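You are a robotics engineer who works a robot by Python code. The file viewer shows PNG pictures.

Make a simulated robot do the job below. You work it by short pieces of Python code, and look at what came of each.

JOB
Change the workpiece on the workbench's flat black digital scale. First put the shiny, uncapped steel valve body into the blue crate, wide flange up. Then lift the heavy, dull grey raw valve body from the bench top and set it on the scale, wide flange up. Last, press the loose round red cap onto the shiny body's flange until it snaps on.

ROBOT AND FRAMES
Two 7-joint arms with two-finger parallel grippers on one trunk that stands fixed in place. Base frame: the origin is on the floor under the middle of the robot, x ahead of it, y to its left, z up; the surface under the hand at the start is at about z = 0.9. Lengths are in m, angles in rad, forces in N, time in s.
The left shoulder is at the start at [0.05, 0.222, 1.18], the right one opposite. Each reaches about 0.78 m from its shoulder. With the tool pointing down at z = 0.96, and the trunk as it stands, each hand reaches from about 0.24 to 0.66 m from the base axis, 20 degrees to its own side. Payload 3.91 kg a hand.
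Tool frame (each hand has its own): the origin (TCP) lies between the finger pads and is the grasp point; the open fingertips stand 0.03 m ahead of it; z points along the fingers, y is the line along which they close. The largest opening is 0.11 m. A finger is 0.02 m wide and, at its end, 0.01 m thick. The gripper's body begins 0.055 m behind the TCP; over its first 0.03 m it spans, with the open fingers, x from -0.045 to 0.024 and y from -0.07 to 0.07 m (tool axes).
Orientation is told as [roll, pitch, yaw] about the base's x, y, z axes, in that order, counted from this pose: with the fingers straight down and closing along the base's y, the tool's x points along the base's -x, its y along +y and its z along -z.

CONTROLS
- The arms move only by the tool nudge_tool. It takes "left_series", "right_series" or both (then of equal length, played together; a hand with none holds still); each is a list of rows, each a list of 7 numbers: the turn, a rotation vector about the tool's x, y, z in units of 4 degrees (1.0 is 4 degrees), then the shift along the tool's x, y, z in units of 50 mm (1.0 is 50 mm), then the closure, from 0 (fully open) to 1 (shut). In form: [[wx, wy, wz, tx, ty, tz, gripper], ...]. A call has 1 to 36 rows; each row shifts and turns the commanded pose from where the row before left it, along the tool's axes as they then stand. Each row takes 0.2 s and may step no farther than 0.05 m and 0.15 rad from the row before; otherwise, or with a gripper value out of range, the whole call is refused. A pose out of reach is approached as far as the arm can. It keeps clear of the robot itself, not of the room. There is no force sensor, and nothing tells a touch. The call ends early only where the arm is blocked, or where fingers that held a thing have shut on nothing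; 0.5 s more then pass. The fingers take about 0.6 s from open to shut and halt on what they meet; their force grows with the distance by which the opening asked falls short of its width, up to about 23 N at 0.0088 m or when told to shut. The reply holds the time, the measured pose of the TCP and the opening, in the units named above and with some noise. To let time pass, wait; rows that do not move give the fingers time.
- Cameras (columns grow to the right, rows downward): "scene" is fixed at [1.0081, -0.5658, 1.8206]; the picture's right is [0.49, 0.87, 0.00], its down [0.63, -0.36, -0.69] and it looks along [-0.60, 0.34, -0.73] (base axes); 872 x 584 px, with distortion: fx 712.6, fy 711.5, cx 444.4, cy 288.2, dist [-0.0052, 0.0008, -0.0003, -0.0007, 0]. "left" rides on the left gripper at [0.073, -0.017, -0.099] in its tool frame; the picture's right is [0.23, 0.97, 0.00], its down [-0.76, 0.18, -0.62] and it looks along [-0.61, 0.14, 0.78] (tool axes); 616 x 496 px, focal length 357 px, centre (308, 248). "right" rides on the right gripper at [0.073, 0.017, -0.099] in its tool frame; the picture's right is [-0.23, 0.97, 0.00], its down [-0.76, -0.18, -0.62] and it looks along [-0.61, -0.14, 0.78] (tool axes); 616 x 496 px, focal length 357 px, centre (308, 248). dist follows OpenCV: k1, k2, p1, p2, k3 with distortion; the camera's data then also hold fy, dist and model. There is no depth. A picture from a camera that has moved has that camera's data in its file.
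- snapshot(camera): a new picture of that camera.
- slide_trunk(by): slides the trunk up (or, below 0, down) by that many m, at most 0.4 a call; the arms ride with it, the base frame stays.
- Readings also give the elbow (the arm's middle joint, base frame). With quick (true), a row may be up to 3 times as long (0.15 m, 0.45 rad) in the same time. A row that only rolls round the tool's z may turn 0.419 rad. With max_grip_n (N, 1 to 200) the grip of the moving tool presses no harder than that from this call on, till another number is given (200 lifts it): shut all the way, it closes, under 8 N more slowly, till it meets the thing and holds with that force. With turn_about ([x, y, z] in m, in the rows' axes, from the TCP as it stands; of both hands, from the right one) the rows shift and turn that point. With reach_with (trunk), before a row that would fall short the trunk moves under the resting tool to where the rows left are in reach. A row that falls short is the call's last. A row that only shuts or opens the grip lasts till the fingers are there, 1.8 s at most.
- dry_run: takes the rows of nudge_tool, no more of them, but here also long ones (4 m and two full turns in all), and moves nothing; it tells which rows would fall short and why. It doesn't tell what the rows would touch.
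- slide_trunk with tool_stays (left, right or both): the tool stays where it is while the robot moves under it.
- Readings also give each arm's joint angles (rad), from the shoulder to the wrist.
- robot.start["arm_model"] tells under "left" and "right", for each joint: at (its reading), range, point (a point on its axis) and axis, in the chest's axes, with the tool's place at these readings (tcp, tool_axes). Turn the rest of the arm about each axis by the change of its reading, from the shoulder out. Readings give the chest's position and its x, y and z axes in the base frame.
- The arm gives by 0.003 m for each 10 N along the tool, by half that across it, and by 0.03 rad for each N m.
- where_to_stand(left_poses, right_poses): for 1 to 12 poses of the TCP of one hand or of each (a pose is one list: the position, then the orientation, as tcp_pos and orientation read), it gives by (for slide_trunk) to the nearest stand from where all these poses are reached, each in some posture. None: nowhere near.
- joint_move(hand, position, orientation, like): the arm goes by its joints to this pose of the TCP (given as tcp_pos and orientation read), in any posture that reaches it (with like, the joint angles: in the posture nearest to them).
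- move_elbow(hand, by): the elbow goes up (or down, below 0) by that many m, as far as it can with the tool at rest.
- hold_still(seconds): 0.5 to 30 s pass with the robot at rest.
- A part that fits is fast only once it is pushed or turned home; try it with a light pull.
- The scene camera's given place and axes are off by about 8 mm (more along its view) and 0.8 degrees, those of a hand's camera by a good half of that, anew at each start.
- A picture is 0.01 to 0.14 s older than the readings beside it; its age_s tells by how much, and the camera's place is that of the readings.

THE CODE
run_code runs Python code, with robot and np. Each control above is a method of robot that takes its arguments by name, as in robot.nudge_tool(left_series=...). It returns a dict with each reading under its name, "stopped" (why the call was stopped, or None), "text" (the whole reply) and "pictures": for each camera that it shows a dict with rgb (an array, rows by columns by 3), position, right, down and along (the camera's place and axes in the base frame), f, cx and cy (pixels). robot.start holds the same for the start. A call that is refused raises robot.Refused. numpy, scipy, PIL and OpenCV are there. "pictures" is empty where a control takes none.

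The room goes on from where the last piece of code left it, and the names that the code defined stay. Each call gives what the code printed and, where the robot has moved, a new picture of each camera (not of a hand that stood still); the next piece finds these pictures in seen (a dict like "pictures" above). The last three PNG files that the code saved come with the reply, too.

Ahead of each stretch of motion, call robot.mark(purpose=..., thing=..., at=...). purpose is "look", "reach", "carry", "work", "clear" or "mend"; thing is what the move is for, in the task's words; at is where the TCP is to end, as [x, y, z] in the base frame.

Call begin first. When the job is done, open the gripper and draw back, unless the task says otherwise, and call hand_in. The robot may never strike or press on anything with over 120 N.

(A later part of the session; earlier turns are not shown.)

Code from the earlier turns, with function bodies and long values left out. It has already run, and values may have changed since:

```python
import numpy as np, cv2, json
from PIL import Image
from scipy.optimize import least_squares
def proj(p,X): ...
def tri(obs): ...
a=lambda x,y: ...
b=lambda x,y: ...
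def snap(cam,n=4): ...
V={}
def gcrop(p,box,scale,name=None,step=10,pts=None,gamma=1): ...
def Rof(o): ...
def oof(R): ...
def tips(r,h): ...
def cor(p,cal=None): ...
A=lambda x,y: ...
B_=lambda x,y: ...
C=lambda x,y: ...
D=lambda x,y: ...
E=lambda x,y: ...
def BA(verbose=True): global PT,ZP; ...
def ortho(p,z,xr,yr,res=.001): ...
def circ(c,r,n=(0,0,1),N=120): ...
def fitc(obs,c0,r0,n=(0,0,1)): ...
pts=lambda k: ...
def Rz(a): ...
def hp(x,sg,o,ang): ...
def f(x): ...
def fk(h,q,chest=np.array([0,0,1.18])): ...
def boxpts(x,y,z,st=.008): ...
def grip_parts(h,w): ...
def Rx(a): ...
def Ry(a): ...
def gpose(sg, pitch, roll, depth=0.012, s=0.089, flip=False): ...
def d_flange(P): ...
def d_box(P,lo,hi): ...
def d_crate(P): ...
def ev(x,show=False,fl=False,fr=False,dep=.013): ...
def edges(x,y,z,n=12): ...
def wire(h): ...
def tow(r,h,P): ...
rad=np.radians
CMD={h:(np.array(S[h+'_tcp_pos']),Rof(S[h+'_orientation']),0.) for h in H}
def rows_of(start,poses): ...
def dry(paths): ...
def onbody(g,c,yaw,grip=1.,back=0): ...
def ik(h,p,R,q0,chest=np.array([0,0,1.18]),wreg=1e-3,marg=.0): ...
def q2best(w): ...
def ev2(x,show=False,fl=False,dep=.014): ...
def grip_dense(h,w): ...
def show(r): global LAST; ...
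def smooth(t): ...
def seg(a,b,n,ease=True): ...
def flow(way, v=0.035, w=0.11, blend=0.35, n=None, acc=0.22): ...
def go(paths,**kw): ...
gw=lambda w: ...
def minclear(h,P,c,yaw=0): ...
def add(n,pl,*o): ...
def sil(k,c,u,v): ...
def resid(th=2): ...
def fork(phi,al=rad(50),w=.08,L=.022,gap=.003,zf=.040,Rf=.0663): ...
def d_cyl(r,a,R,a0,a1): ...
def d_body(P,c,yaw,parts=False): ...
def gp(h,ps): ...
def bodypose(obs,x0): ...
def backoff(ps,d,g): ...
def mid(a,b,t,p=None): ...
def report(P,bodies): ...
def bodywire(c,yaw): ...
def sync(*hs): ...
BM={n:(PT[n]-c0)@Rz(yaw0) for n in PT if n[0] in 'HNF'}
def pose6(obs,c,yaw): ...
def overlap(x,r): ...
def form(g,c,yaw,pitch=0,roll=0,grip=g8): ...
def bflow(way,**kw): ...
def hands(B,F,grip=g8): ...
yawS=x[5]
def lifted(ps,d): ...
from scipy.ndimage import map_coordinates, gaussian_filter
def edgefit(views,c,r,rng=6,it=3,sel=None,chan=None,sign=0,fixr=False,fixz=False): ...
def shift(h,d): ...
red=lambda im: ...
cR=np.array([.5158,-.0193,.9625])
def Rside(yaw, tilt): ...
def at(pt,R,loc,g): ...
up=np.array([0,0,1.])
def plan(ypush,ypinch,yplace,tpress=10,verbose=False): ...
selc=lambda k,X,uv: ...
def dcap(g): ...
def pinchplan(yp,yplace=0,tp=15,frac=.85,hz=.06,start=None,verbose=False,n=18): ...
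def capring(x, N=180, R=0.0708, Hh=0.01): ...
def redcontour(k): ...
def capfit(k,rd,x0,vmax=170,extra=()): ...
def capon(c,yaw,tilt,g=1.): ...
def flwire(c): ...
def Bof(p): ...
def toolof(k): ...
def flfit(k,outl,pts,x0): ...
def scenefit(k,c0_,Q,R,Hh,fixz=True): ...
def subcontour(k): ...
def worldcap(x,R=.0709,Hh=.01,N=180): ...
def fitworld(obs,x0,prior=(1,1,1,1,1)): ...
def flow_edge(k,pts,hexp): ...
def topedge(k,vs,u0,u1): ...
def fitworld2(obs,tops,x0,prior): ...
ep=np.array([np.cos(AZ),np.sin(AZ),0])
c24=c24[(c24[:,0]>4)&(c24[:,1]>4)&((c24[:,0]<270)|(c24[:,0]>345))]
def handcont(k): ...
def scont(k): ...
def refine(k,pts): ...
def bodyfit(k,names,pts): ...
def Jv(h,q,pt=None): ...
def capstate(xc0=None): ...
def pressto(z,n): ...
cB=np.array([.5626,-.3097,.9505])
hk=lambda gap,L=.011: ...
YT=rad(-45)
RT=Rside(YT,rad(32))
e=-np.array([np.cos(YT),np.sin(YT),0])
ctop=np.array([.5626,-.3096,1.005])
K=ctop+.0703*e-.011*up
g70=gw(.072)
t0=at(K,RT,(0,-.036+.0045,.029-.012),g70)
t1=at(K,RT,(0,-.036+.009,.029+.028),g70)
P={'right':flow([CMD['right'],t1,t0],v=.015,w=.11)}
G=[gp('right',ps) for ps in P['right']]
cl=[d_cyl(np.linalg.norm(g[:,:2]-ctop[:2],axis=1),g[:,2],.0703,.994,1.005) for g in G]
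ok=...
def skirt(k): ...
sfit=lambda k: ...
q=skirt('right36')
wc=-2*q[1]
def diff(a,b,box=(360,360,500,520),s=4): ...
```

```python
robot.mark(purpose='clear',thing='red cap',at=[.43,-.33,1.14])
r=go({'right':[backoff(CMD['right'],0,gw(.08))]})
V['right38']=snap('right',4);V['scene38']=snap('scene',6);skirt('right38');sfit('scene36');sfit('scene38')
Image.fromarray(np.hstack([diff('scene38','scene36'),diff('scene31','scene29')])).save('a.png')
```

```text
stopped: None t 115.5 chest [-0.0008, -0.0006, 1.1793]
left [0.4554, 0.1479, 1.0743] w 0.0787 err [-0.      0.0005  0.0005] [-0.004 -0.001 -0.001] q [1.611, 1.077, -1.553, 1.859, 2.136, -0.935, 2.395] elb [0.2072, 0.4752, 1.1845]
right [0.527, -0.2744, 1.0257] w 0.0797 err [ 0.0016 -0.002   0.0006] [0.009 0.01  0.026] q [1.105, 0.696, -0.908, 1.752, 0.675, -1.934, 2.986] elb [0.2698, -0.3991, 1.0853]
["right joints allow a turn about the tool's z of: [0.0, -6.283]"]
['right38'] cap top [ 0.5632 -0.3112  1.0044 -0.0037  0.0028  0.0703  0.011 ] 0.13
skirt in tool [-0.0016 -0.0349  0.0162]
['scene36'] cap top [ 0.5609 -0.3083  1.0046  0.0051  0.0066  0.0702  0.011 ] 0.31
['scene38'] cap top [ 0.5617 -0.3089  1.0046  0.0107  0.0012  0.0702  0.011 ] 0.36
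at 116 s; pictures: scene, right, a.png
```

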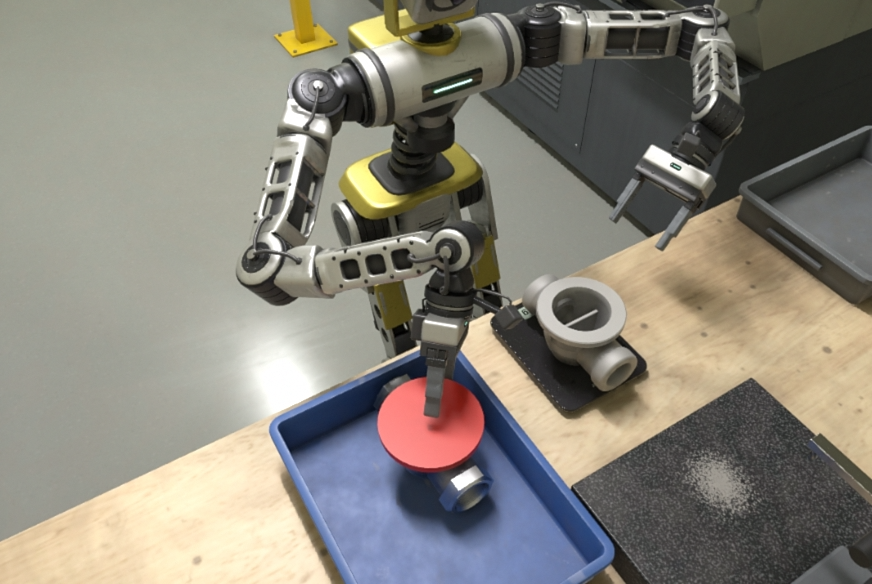

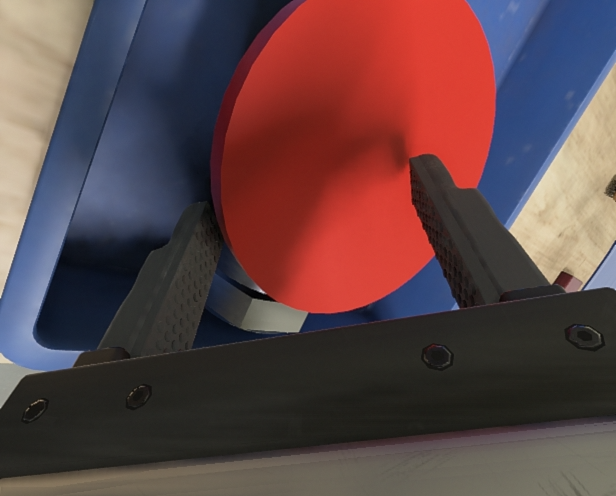

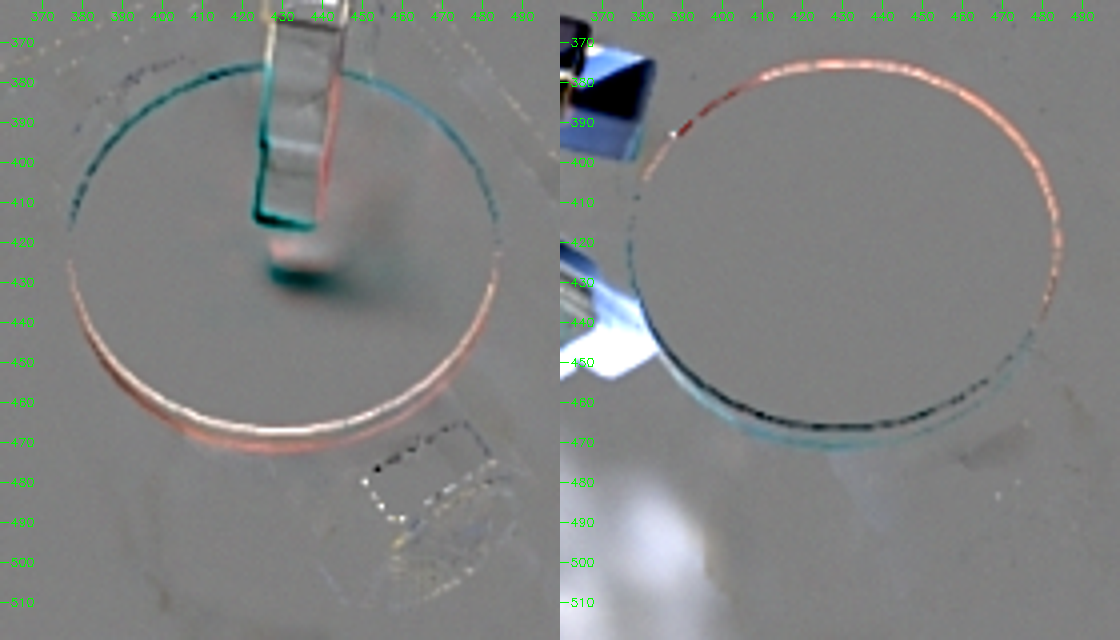

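```python
def cap3(k):
    c=subcontour(k);c=c[(c[:,1]>4)&~((c[:,0]>370)&(c[:,0]<490)&(c[:,1]>150)&(c[:,1]<285))&~((c[:,0]<245)&(c[:,1]>140))]
    return fitworld2({k:c},{},np.r_[.5626,-.3097,1.0046,0,0,.0703,.011],np.array([1,1,1,1,1,1e-5,1e-5]))
for k,pts in(('right36',[(241,326),(299,330),(254,296)]),('right37',[(242,327),(300,331),(255,297)]),('right38',[(239,329),(297,333),(252,299)])):
    x=cap3(k);q=refine(k,pts);p=cor(V[k])
    s=least_squares(lambda y:np.concatenate([proj(p,y-[0,0,.0512]+Rz(.034)@BM[n])[0]-u for n,u in zip(['N1_60','N1_120','N0_60'],q)]),[.562,-.31,1.002]);print(q.ravel(),s.x,s.fun.round(1),'rel',x[:3]-s.x)
# sub-pixel shift of the far port in the scene picture
def sh(a,b,box):
    A_=cv2.cvtColor(V[a]['rgb'],cv2.COLOR_RGB2GRAY)[box[1]:box[3],box[0]:box[2]].astype(np.float32);B2=cv2.cvtColor(V[b]['rgb'],cv2.COLOR_RGB2GRAY)[box[1]:box[3],box[0]:box[2]].astype(np.float32)
    return cv2.findTransformECC(A_,B2,np.eye(2,3,dtype=np.float32),cv2.MOTION_TRANSLATION,(3,100,1e-6),None,3)[1][:,2]
print('port',sh('scene36','scene38',(445,474,495,512)),'crate',sh('scene36','scene38',(570,520,625,575)),'cap',sh('scene36','scene38',(372,435,420,475)))
Image.fromarray(np.hstack([gcrop(V[k],(190,230,330,345),4.5,gamma=.7) for k in('right36','right38')])).save('a.png')
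```

```text
['right36'] cap top [ 0.5625 -0.3091  1.0055 -0.0049 -0.0001  0.0703  0.011 ] 0.14
[241.1661 326.5865 299.4261 330.6579 254.5152 296.8328] [ 0.562  -0.3101  1.0013] [-0.4 -0.3  0.3 -0.3  0.1  0.5] rel [0.0004 0.001  0.0041]
['right37'] cap top [ 0.5627 -0.3102  1.0056  0.001   0.0099  0.0703  0.011 ] 0.12
[242.4834 326.6986 300.3818 330.8159 255.4073 297.0695] [ 0.5614 -0.311   1.0013] [-0.6 -0.3  0.2 -0.3  0.4  0.6] rel [0.0013 0.0008 0.0043]
['right38'] cap top [ 0.5632 -0.3112  1.0044 -0.004   0.0028  0.0703  0.011 ] 0.13
[240.1444 327.9151 298.0471 331.856  252.7559 297.8185] [ 0.5618 -0.3127  1.0001] [-0.8 -0.5  0.3 -0.4  0.5  0.7] rel [0.0015 0.0014 0.0042]
port [-0.0733  0.2245] crate [-0.0168  0.0405] cap [-0.0386  0.7049]
at 116 s; pictures: a.png
```

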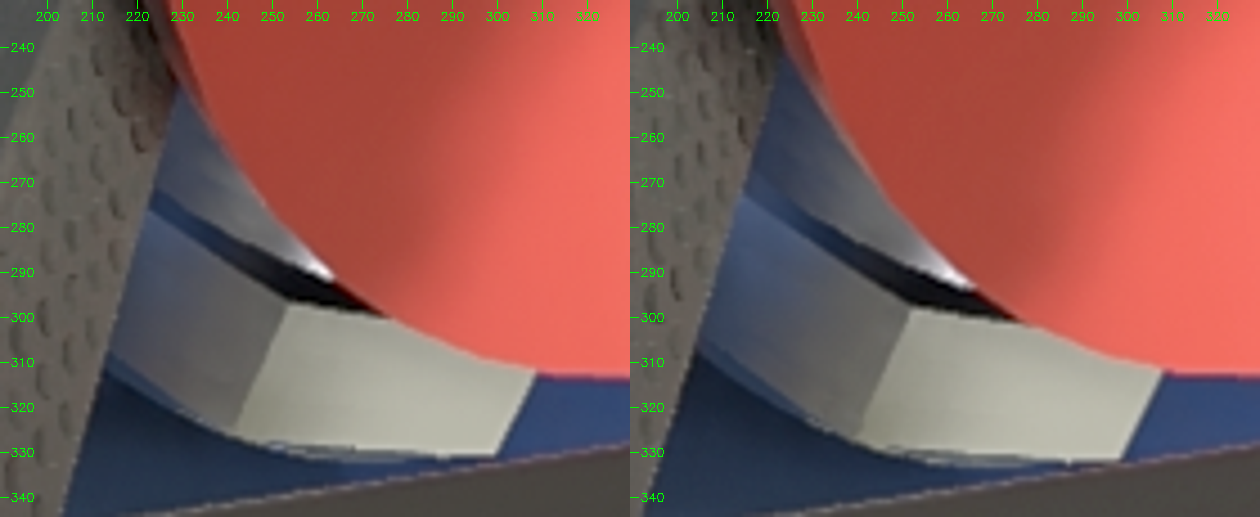

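```python
u1=backoff(CMD['right'],.035,gw(.09));u2=(np.array([.54,-.292,1.078]),Rside(rad(-20),rad(15)),0.)
P={'right':flow([CMD['right'],u1,u2],v=.018,w=.11)}
G=[gp('right',ps) for ps in P['right']]
cl=[d_cyl(np.linalg.norm(g[:,:2]-ctop[:2],axis=1),g[:,2],.0703,.994,1.005) for g in G];print(np.round(cl,3),dry(P)['text'])
robot.mark(purpose='clear',thing='red cap',at=[.43,-.33,1.15])
r=go(P,max_grip_n=200)
V['right39']=snap('right',6);V['scene39']=snap('scene',6)
```

```text
[0.01  0.012 0.02  0.02  0.018 0.02  0.024 0.028 0.029] every row is in reach
stopped: None t 117.6 chest [-0.0008, -0.0008, 1.1795]
left [0.4554, 0.1477, 1.0746] w 0.0787 err [-0.      0.0003  0.0008] [-0.004 -0.001 -0.001] q [1.611, 1.075, -1.553, 1.859, 2.136, -0.935, 2.395] elb [0.2072, 0.4752, 1.1845]
right [0.5414, -0.2949, 1.0773] w 0.1089 err [ 0.0014 -0.0029 -0.0007] [0.004 0.013 0.021] q [1.328, 0.752, -0.911, 1.485, 1.119, -1.88, 2.433] elb [0.2752, -0.4164, 1.1354]
["right joints allow a turn about the tool's z of: [0.524, -5.411]"]
at 118 s; pictures: scene, right
```

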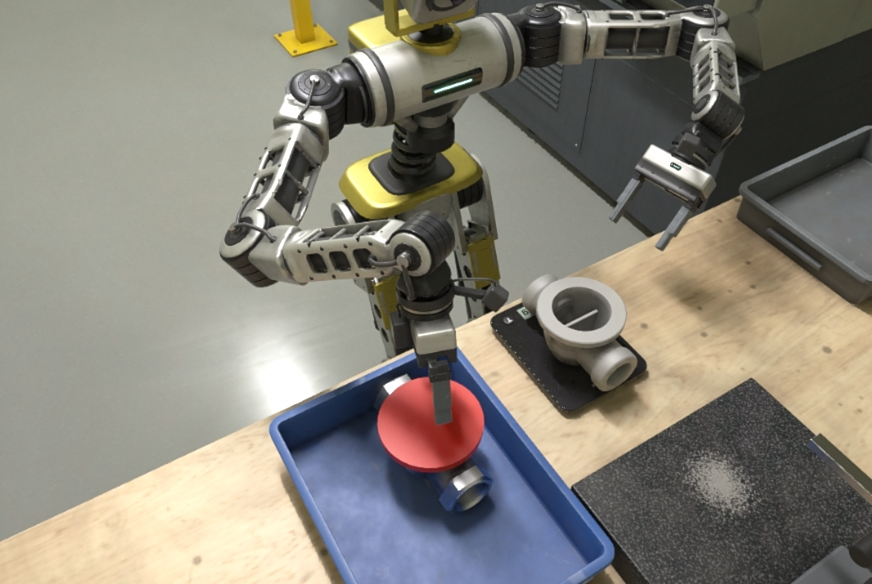

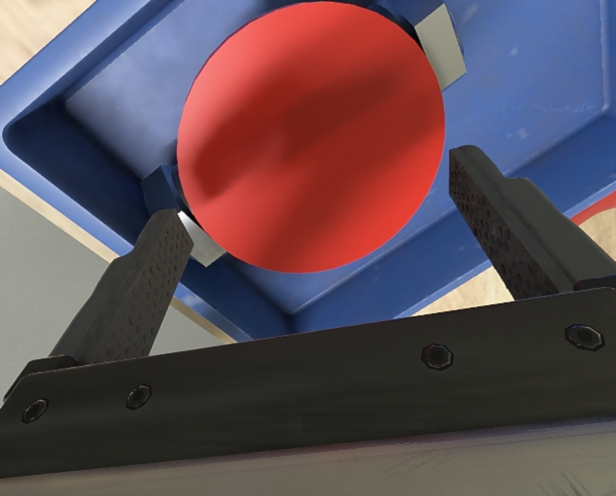

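```python
k='right39';c=subcontour(k);c=c[c[:,1]>4]
x=fitworld2({k:c},{},np.r_[.562,-.309,1.005,0,0,.0703,.011],np.array([1,1,1,1,1,1e-5,1e-5]))
nm=['N1_120','F1_120','F0_60']
uv=proj(cor(V[k]),np.array([x[:3]-[0.0004,0.0002,.0512+.003]+Rz(.0337)@BM[n] for n in nm]));b=bodyfit(k,nm,uv);print('now',x[:3]-b[:3])
for kk in('right32','right35','right25','right28'):
    x_=fitworld2({kk:handcont(kk)},{},np.r_[.562,-.309,1.005,0,0,.0703,.011],np.array([1,1,1,1,1,1e-5,1e-5]))
    uv_=proj(cor(V[kk]),np.array([x_[:3]-[0.0002,0.0001,.0512+.0033]+Rz(.0337)@BM[n] for n in nm]));b_=bodyfit(kk,nm,uv_);print(kk,x_[:3]-b_[:3])
gcrop(V[k],(140,0,480,290),3.5,'a.png',20,pts=refine(k,uv))
print('port',sh('scene35','scene39',(445,474,495,512)),'cap',sh('scene35','scene39',(372,435,420,475)))
```

```text
['right39'] cap top [ 0.5634 -0.3105  1.0054  0.0155 -0.0023  0.0703  0.011 ] 0.29
flange top [ 0.563  -0.3096  1.003   0.0337] [ 0.1 -0.   0.1  0.3 -0.1 -0.3]
now [ 0.0004 -0.001   0.0024]
['right32'] cap top [ 0.5636 -0.3095  1.0039  0.0007  0.0049  0.0703  0.011 ] 0.18
flange top [ 0.5635 -0.3096  0.9999  0.0322] [ 0.1 -0.   0.1  0.2 -0.1 -0.2]
right32 [0.     0.0001 0.004 ]
['right35'] cap top [ 0.5626 -0.3101  1.0049  0.0016  0.0056  0.0703  0.011 ] 0.17
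flange top [ 0.5626 -0.31    1.0022  0.0347] [ 0.2  0.  -0.1  0.5 -0.  -0.5]
right35 [-0.0001 -0.0002  0.0027]
['right25'] cap top [ 0.5619 -0.3089  1.0052  0.0006  0.0061  0.0703  0.011 ] 0.17
flange top [ 0.5616 -0.309   1.0013  0.0334] [ 0.1 -0.1  0.2  0.3 -0.2 -0.2]
right25 [0.0003 0.0002 0.0039]
['right28'] cap top [ 0.5637 -0.3103  1.0056  0.0004  0.006   0.0703  0.011 ] 0.19
flange top [ 0.5637 -0.3102  1.0027  0.034 ] [ 0.1 -0.1  0.3  0.3 -0.3 -0.2]
right28 [ 0.     -0.0001  0.0029]
port [-0.5332 -0.9226] cap [1.2528 0.4282]
at 118 s; pictures: a.png
```

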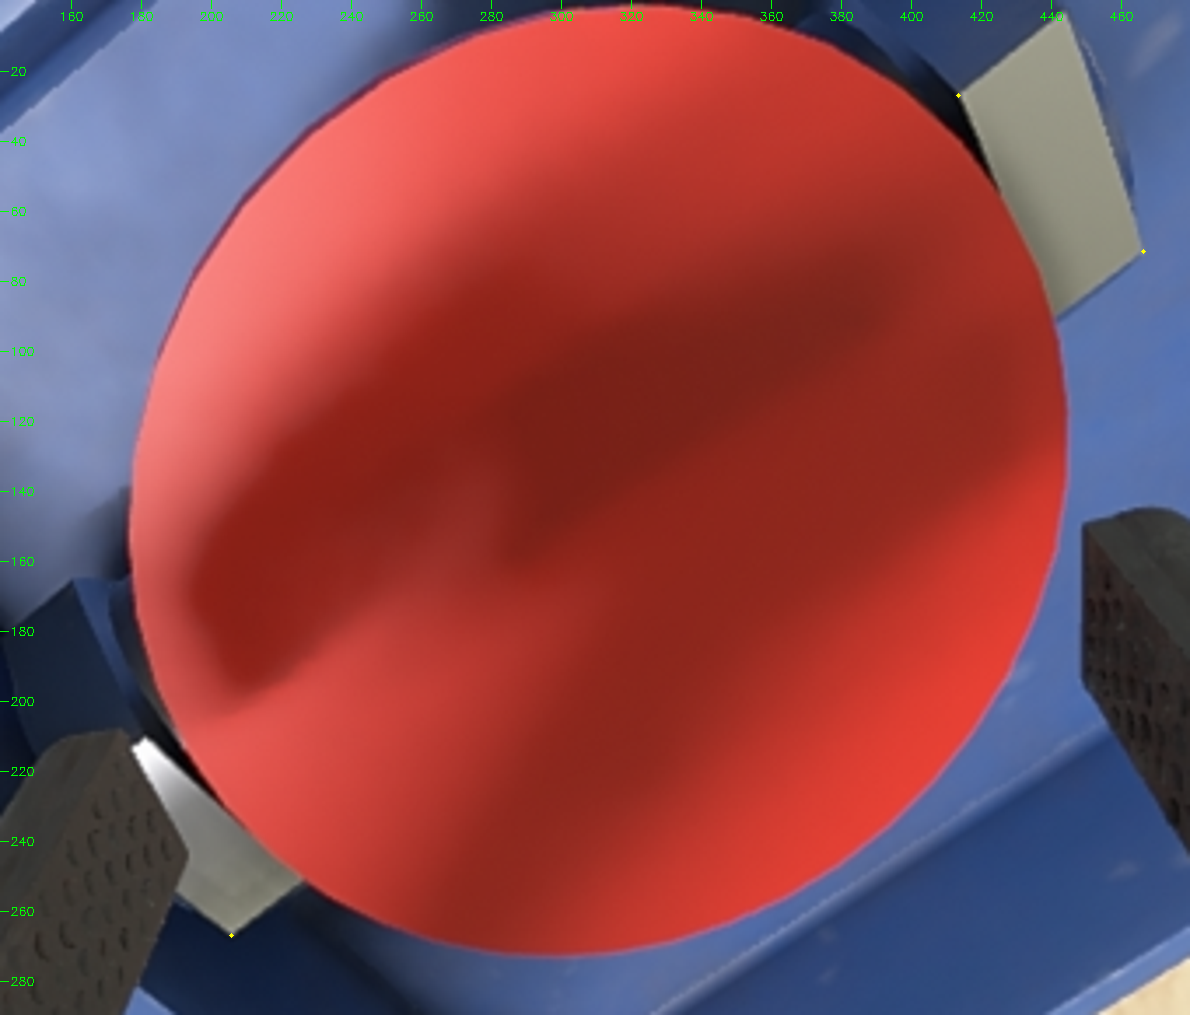

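```python
def edge_shift(a,b):
    out=[]
    for az in range(0,360,20):
        d=[]
        for da in np.linspace(-8,8,13):
            X=np.array([.5612,-.3086,1.0046])+.0703*np.array([np.cos(rad(az+da)),np.sin(rad(az+da)),0]);X2=np.array([.5612,-.3086,1.0046])+.0703*np.array([np.cos(rad(az+da+1)),np.sin(rad(az+da+1)),0])
            p=cor(V[a]);u=proj(p,X)[0];T=proj(p,X2)[0]-u;n=np.array([T[1],-T[0]]);n/=np.linalg.norm(n);n*=np.sign(n@(u-[431,421]));s=np.arange(-2.25,2.3,.25);pos=[]
            for k in(a,b):
                v=map_coordinates(V[k]['rgb'].astype(float).mean(2),[u[1]+s*n[1],u[0]+s*n[0]],order=1);pos.append(v)
            g=np.gradient((pos[0]+pos[1])/2,.25);d.append(-(g@(pos[1]-pos[0]))/(g@g+1e-6))
        out.append((az,round(float(np.median(d)),2)))
    print(a,b,out)
edge_shift('scene38','scene37');edge_shift('scene36','scene38');edge_shift('scene29','scene31')
Image.fromarray(np.hstack([diff('scene37','scene38'),diff('scene39','scene35')])).save('a.png')
```

```text
scene38 scene37 [(0, 0.05), (20, 0.01), (40, 0.01), (60, 0.02), (80, 0.13), (100, 0.2), (120, 0.22), (140, 5.84), (160, 0.39), (180, 0.37), (200, 0.34), (220, 0.2), (240, 0.08), (260, 0.04), (280, 0.06), (300, 0.1), (320, 0.09), (340, 0.07)]
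scene36 scene38 [(0, 0.55), (20, 0.45), (40, 0.43), (60, -0.03), (80, -0.26), (100, -0.52), (120, -0.55), (140, -3.58), (160, -0.55), (180, -0.56), (200, -0.48), (220, -0.3), (240, -0.03), (260, 0.28), (280, 0.54), (300, 0.71), (320, 0.76), (340, 0.77)]
scene29 scene31 [(0, -0.21), (20, -0.08), (40, 0.05), (60, 0.26), (80, 0.44), (100, 0.58), (120, 0.52), (140, 0.47), (160, 0.47), (180, 0.33), (200, 0.28), (220, 0.11), (240, -0.11), (260, -0.25), (280, -0.49), (300, -0.51), (320, -0.44), (340, -0.43)]
at 118 s; pictures: a.png
```

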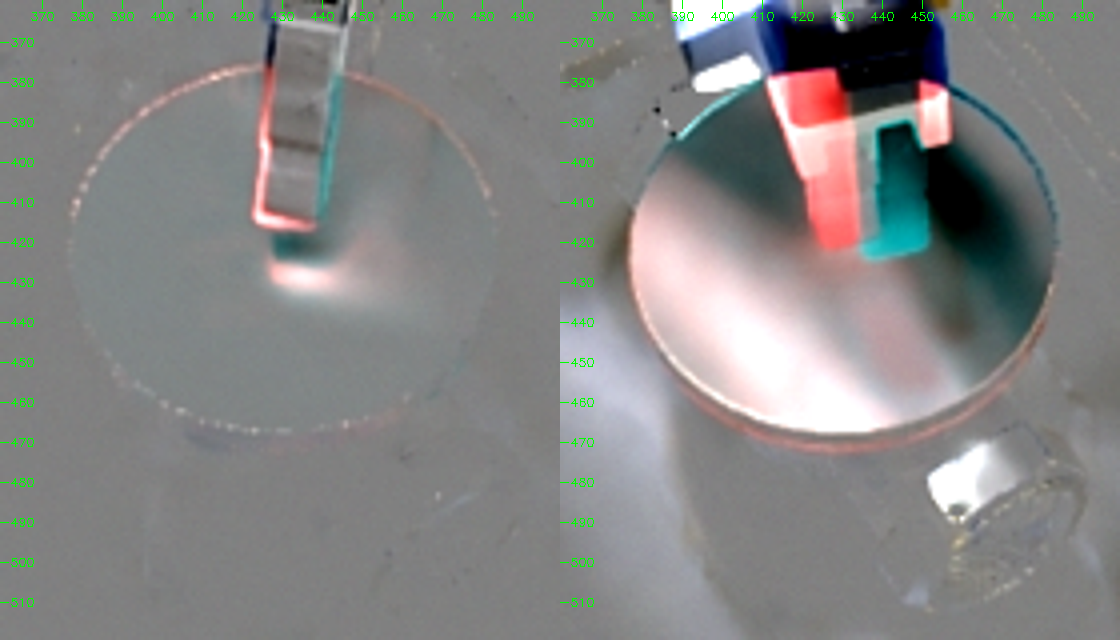

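```python
CMD['right']=(np.array(LAST['right_tcp_pos']),Rof(LAST['right_orientation']),0.)
cB=np.array([.5632,-.3103,.9505])
h0=hk(.004);h1=backoff(hk(.006),.035,1.)
P={'right':flow([CMD['right'],mid(CMD['right'],h1,.95,h1[0]+[0,-.004,.018]),h0],v=.016)}
cl=[d_cyl(np.linalg.norm(g[:,:2]-cB[:2],axis=1),g[:,2],.0703,.9936,1.005) for g in [gp('right',ps) for ps in P['right']]];print(np.round(cl,3))
assert min(cl)>.0028 and dry(P)['text'].startswith('every')
robot.mark(purpose='mend',thing='red cap',at=h0[0].tolist())
r=go(P)
def hookstate(n):
    k='right%d'%n;ks='scene%d'%n;V[k]=snap('right',4);V[ks]=snap('scene',6)
    c=subcontour(k);c=c[(c[:,0]>4)&(c[:,1]>4)&((c[:,0]<265)|(c[:,0]>350))]
    x=fitworld2({ks:subcontour(ks),k:c[::2]},{},np.r_[.562,-.31,1.005,0,0,.0703,.011],np.array([1,1,1,1,1,1e-5,1e-5]))
    fitworld2({ks:subcontour(ks)},{},np.r_[.562,-.31,1.0046,0,0,.0703,.011],np.array([1,1,1e-5,1,1,1,1e-5]))
    T=toolof(k);Q=(worldcap(x,x[5],x[6],360)[360:]-T['right_tcp_pos'])@Rof(T['right_orientation']);q=Q[Q[:,0].argmin()];print('skirt in tool',q);return q
q40=hookstate(40)
```

```text
[0.029 0.028 0.026 0.025 0.024 0.022 0.022 0.023 0.026 0.024 0.016 0.007
 0.003 0.004 0.004]
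stopped: None t 121.0 chest [-0.0008, -0.0007, 1.1794]
left [0.4554, 0.1478, 1.0743] w 0.0787 err [-0.      0.0004  0.0005] [-0.004 -0.001 -0.001] q [1.609, 1.077, -1.552, 1.859, 2.136, -0.935, 2.395] elb [0.2072, 0.4752, 1.1845]
right [0.5394, -0.3968, 1.0016] w 0.0 err [-0.0002  0.0015 -0.0011] [ 0.004 -0.007 -0.004] q [1.105, 0.869, -0.653, 0.984, 1.515, -1.712, 1.841] elb [0.238, -0.4422, 1.1034]
["right joints allow a turn about the tool's z of: [1.047, -4.712]"]
['scene40', 'right40'] cap top [ 0.563  -0.3096  1.006   0.0166 -0.0283  0.0703  0.011 ] 0.31
['scene40'] cap top [ 0.5618 -0.309   1.0046  0.0192 -0.002   0.07    0.011 ] 0.33
skirt in tool [ 0.0109 -0.0039  0.0171]
at 121 s; pictures: scene, right
```

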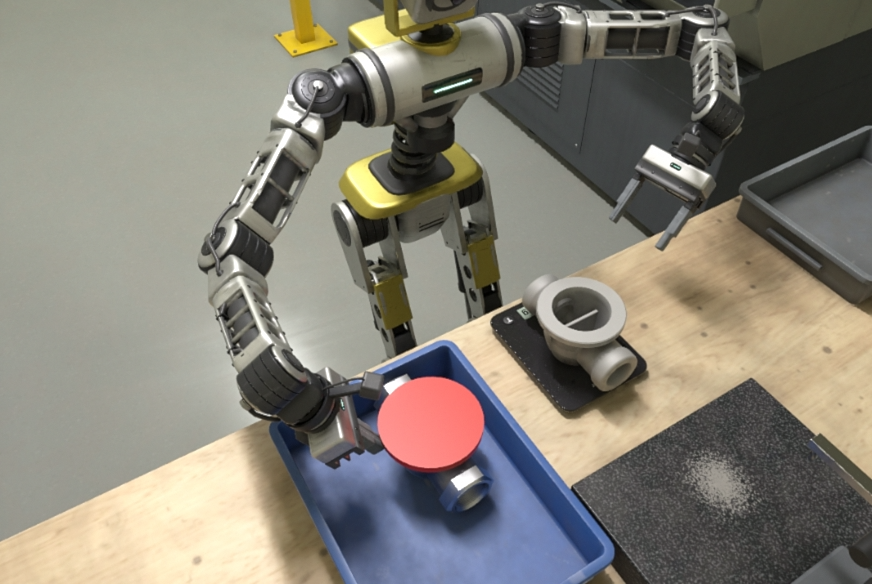

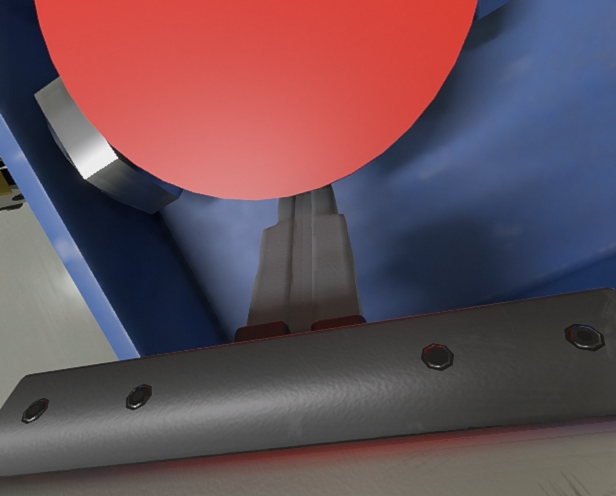

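```python
b_=lifted(CMD['right'],.003*up+.0005*ep)
robot.mark(purpose='mend',thing='red cap',at=(b_[0]+.004*up).tolist())
r=go({'right':flow([CMD['right'],b_],n=3)});q41=hookstate(41)
edge_shift('scene40','scene41')
print(refine('right40',[(34,95),(84,180)]),refine('right41',[(39,96),(89,180)]))
```

```text
stopped: None t 121.8 chest [0.0001, -0.0002, 1.1795]
left [0.4555, 0.1475, 1.0743] w 0.0787 err [0.0001 0.0001 0.0005] [-0.004 -0.001 -0.001] q [1.609, 1.077, -1.552, 1.859, 2.136, -0.935, 2.395] elb [0.2072, 0.4752, 1.1845]
right [0.5401, -0.3974, 1.005] w 0.0 err [ 0.0003  0.0004 -0.0007] [ 0.005 -0.004 -0.007] q [1.108, 0.874, -0.651, 0.993, 1.515, -1.721, 1.85] elb [0.2363, -0.4422, 1.1032]
["right joints allow a turn about the tool's z of: [1.047, -4.712]"]
['scene41', 'right41'] cap top [ 0.5625 -0.3105  1.0062  0.0197 -0.0258  0.0703  0.011 ] 0.4
['scene41'] cap top [ 0.5619 -0.3089  1.0046  0.0143  0.0026  0.07    0.011 ] 0.31
skirt in tool [ 0.0107 -0.0027  0.0201]
scene40 scene41 [(0, 0.01), (20, 0.01), (40, 0.0), (60, 0.01), (80, 0.03), (100, 0.0), (120, 0.0), (140, 0.0), (160, -0.0), (180, -0.0), (200, 0.0), (220, -0.01), (240, -0.02), (260, -0.1), (280, 0.02), (300, 0.01), (320, 0.0), (340, 0.01)]
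[[ 33.4364  94.2637]
 [ 84.1773 179.0879]] [[ 39.  96.]
 [ 89. 180.]]
at 122 s; pictures: scene
```

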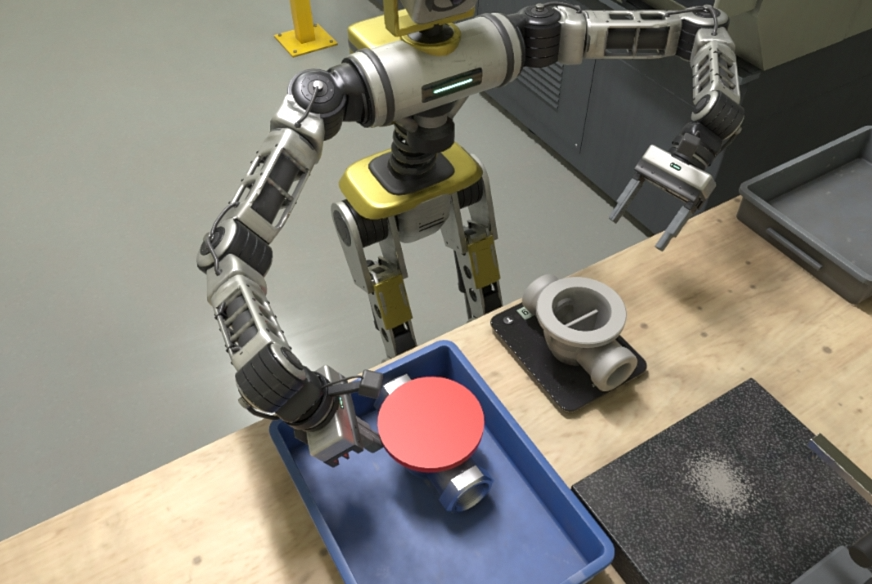

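```python
def rel(k,tx=0.):
    c=subcontour(k);c=c[(c[:,0]>4)&(c[:,1]>4)&((c[:,0]<265)|(c[:,0]>350))]
    x=fitworld2({k:c},{},np.r_[.5626,-.3097,1.0046,tx,0,.0703,.011],np.array([1,1,1,1e-5,1e-5,1e-5,1e-5]))
    T=toolof(k);Q=(worldcap(x,x[5],x[6],720)[720:]-T['right_tcp_pos'])@Rof(T['right_orientation']);q=Q[Q[:,0].argmin()];print('   skirt in tool',q)
rel('right29');rel('right30',-.032);rel('right40');rel('right41')
# contact in the earlier nudge, for reference
k='right24';x=fitworld2({k:c24},{},np.r_[.5626,-.3097,1.0056,0,0,.0703,.011],np.array([1,1,1,1e-5,1e-5,1e-5,1e-5]));T=toolof(k);Q=(worldcap(x,x[5],x[6],720)-T['right_tcp_pos'])@Rof(T['right_orientation']);print(Q[Q[:,0].argmin()])
Image.fromarray(diff('right41','right40',(0,0,616,380),2)).save('b.png')
Image.fromarray(diff('scene41','scene40',(330,350,510,520),5)).save('a.png')
```

```text
['right29'] cap top [ 0.562  -0.3095  1.0058  0.     -0.      0.0703  0.011 ] 0.22
   skirt in tool [ 0.0127 -0.0026  0.0172]
['right30'] cap top [ 0.5634 -0.3085  1.008  -0.032  -0.      0.0703  0.011 ] 0.23
   skirt in tool [ 0.0107 -0.0012  0.0176]
['right40'] cap top [ 0.5633 -0.3096  1.0046  0.     -0.      0.0703  0.011 ] 0.2
   skirt in tool [ 0.0109 -0.0026  0.0168]
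['right41'] cap top [ 0.5628 -0.3105  1.0048 -0.     -0.      0.0703  0.011 ] 0.21
   skirt in tool [ 0.0107 -0.0015  0.0196]
['right24'] cap top [ 0.5625 -0.3086  1.0054  0.     -0.      0.0703  0.011 ] 0.21
[ 0.0113 -0.0032  0.0247]
at 122 s; pictures: b.png, a.png
```

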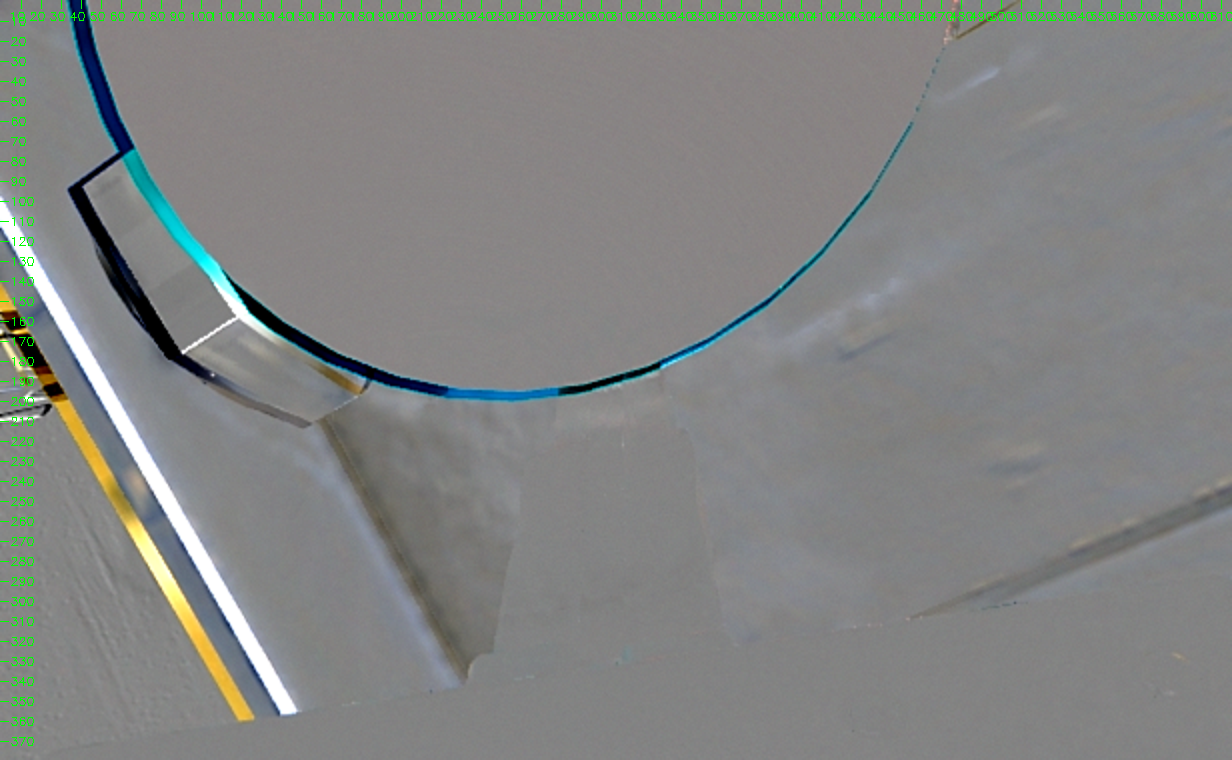

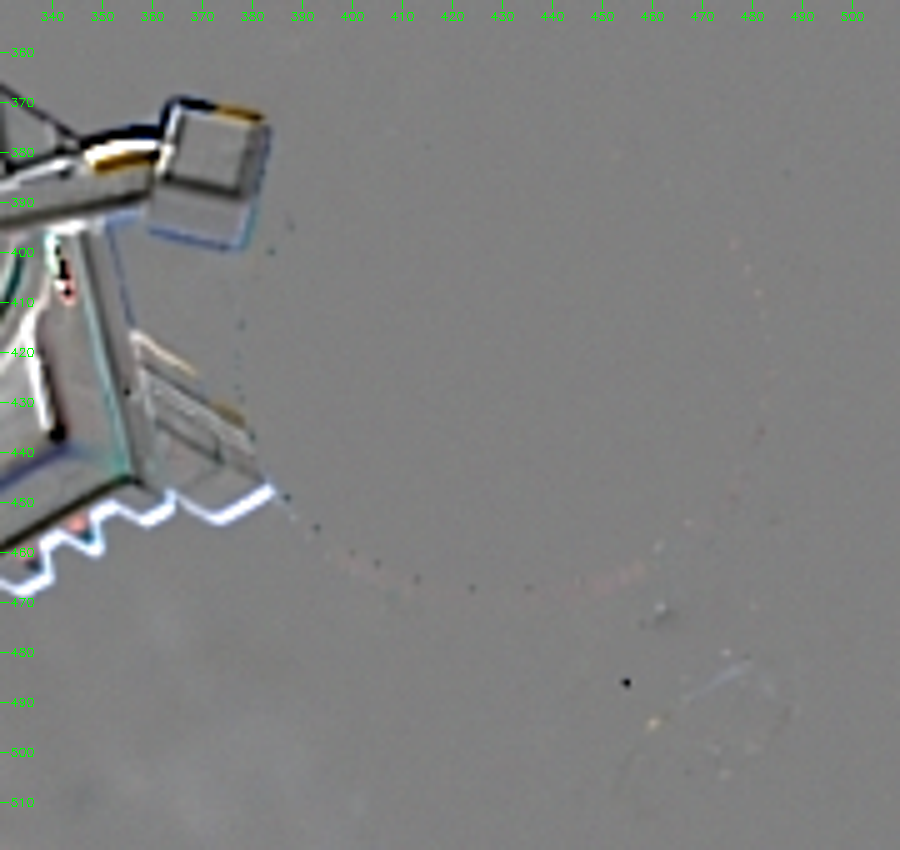

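```python
a_=lifted(CMD['right'],-.008*CMD['right'][1][:,0]);b_=backoff(a_,.04,.8);b_=lifted(b_,-.003*ep)
end=(np.array([.44,-.45,1.12]),Rside(rad(-15),rad(15)),0.);end=(end[0],mid(b_,end,.5)[1],0.)
P={'right':flow([CMD['right'],a_,b_,end],v=.02,n=12)}
cl=[d_cyl(np.linalg.norm(g[:,:2]-cB[:2],axis=1),g[:,2],.0703,.9936,1.005) for g in [gp('right',ps) for ps in P['right']]];print(np.round(cl,4));report(P,[])
robot.mark(purpose='clear',thing='red cap',at=end[0].tolist())
r=go(P)
V['scene42']=snap('scene',8);V['right42']=snap('right',4);V['left42']=snap('left',3)
edge_shift('scene40','scene42');edge_shift('scene29','scene42')
Image.fromarray(np.hstack([diff('scene42','scene40'),diff('scene42','scene41')])).save('a.png')
Image.fromarray(np.clip(128+(V['scene42']['rgb'].astype(float)-V['scene0']['rgb']),0,255).astype(np.uint8)).save('b.png')
Image.fromarray(V['left42']['rgb']).save('c.png')
```

```text
[0.0055 0.0103 0.0169 0.0293 0.0416 0.0551 0.0694 0.0843 0.0997 0.1142
 0.1233 0.1263]
right crate 0.0612281748861381 minz 0.9728398126134453
12 every row is in reach
stopped: None t 124.5 chest [-0.001, -0.0004, 1.1785]
left [0.4555, 0.1477, 1.0742] w 0.0787 err [0.0001 0.0003 0.0004] [-0.004 -0.001 -0.001] q [1.611, 1.075, -1.552, 1.859, 2.136, -0.937, 2.395] elb [0.2072, 0.4752, 1.1845]
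right [0.4409, -0.45, 1.1196] w 0.1099 err [ 0.0009 -0.     -0.0004] [ 0.009 -0.     0.004] q [1.176, 1.232, -0.613, 1.466, 1.56, -1.906, 2.03] elb [0.1574, -0.4979, 1.1511]
["right joints allow a turn about the tool's z of: [0.873, -4.887]"]
scene40 scene42 [(0, -0.0), (20, -0.0), (40, -0.01), (60, -0.0), (80, 0.0), (100, -0.0), (120, -0.0), (140, -0.0), (160, 0.0), (180, -0.0), (200, -0.01), (220, -0.07), (240, 0.06), (260, 0.33), (280, 0.14), (300, 0.08), (320, 0.03), (340, 0.0)]
scene29 scene42 [(0, 0.69), (20, 0.53), (40, 0.32), (60, 0.0), (80, -0.21), (100, -0.46), (120, -0.7), (140, -0.64), (160, -0.58), (180, -0.59), (200, -0.55), (220, -0.41), (240, -0.06), (260, 0.47), (280, 0.58), (300, 0.73), (320, 0.74), (340, 0.77)]
at 124 s; pictures: scene, right, a.png, b.png, c.png
```

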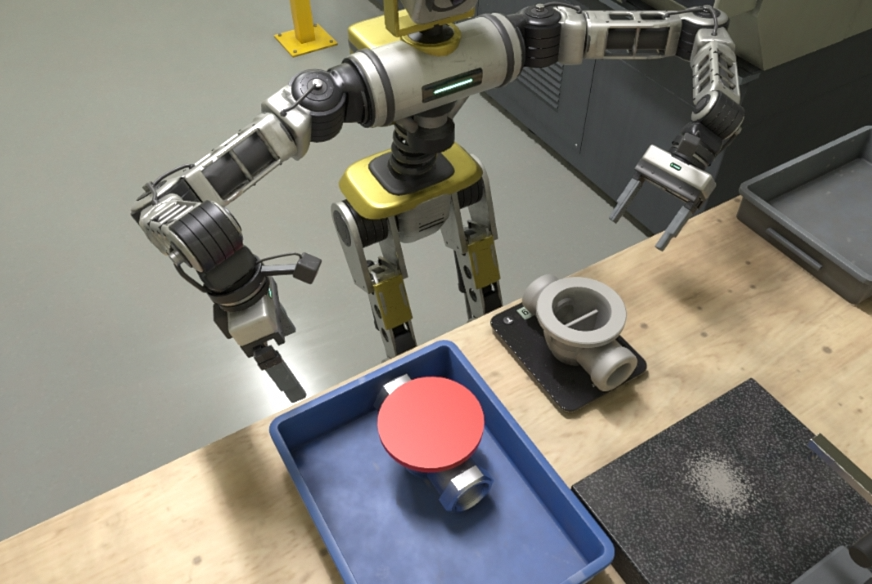

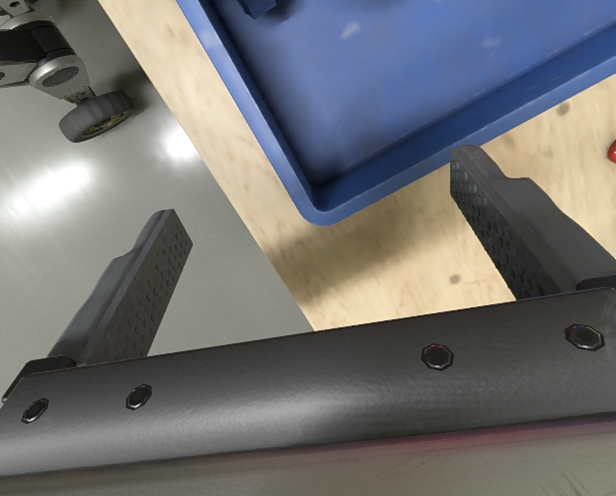

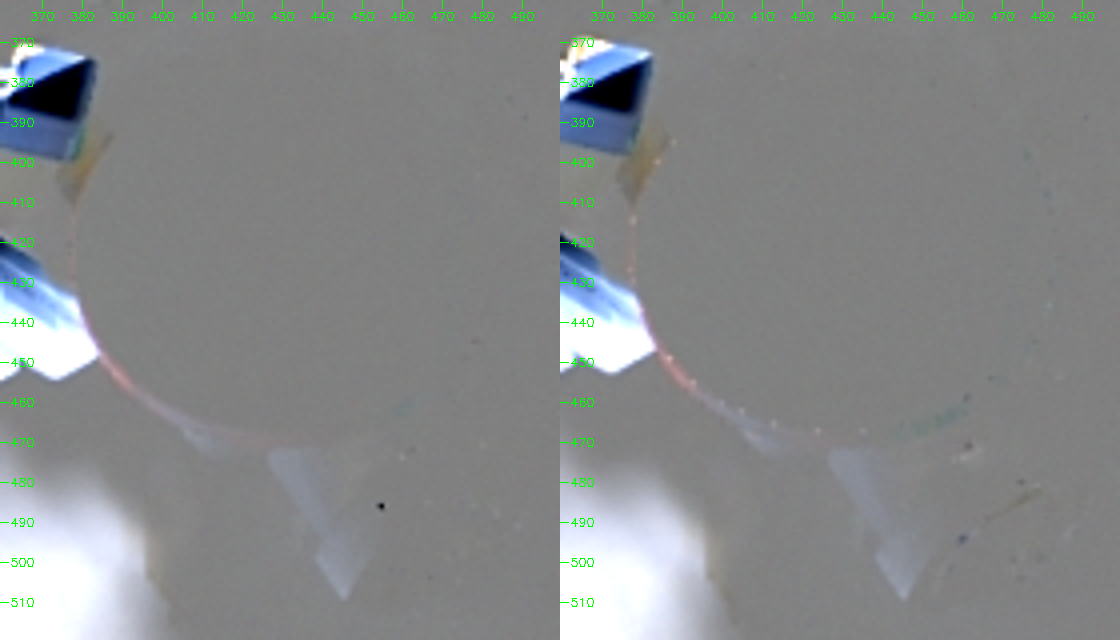

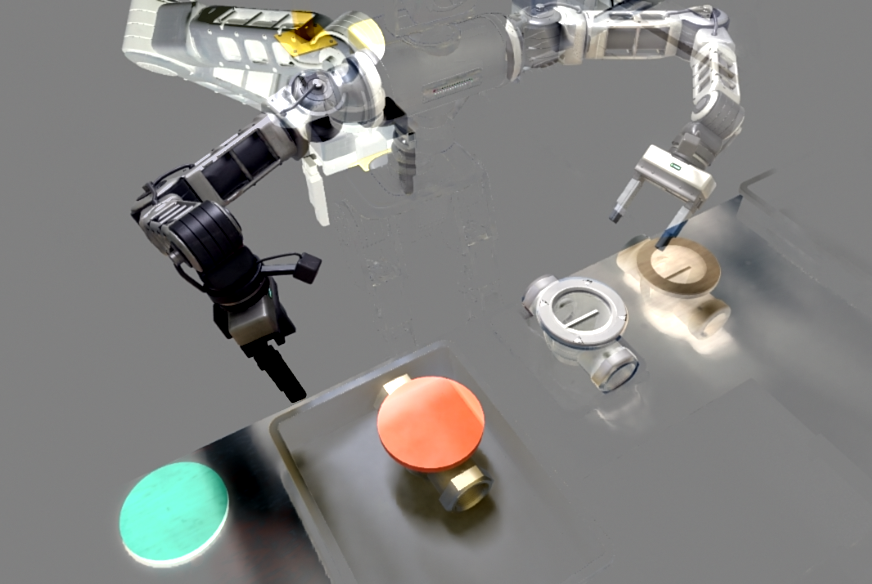

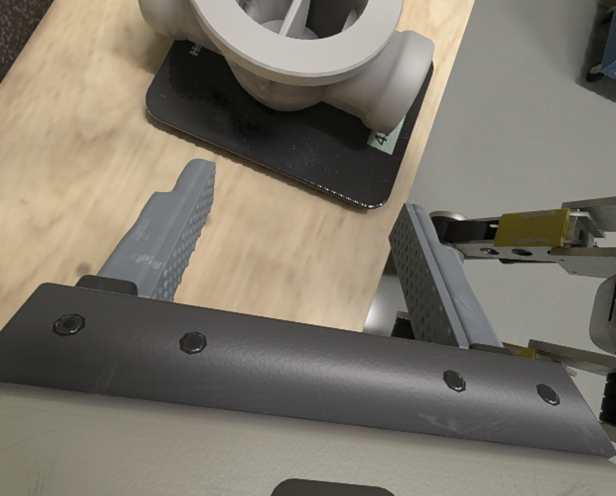

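Request:
hand_in()

```text
Handed in.
```

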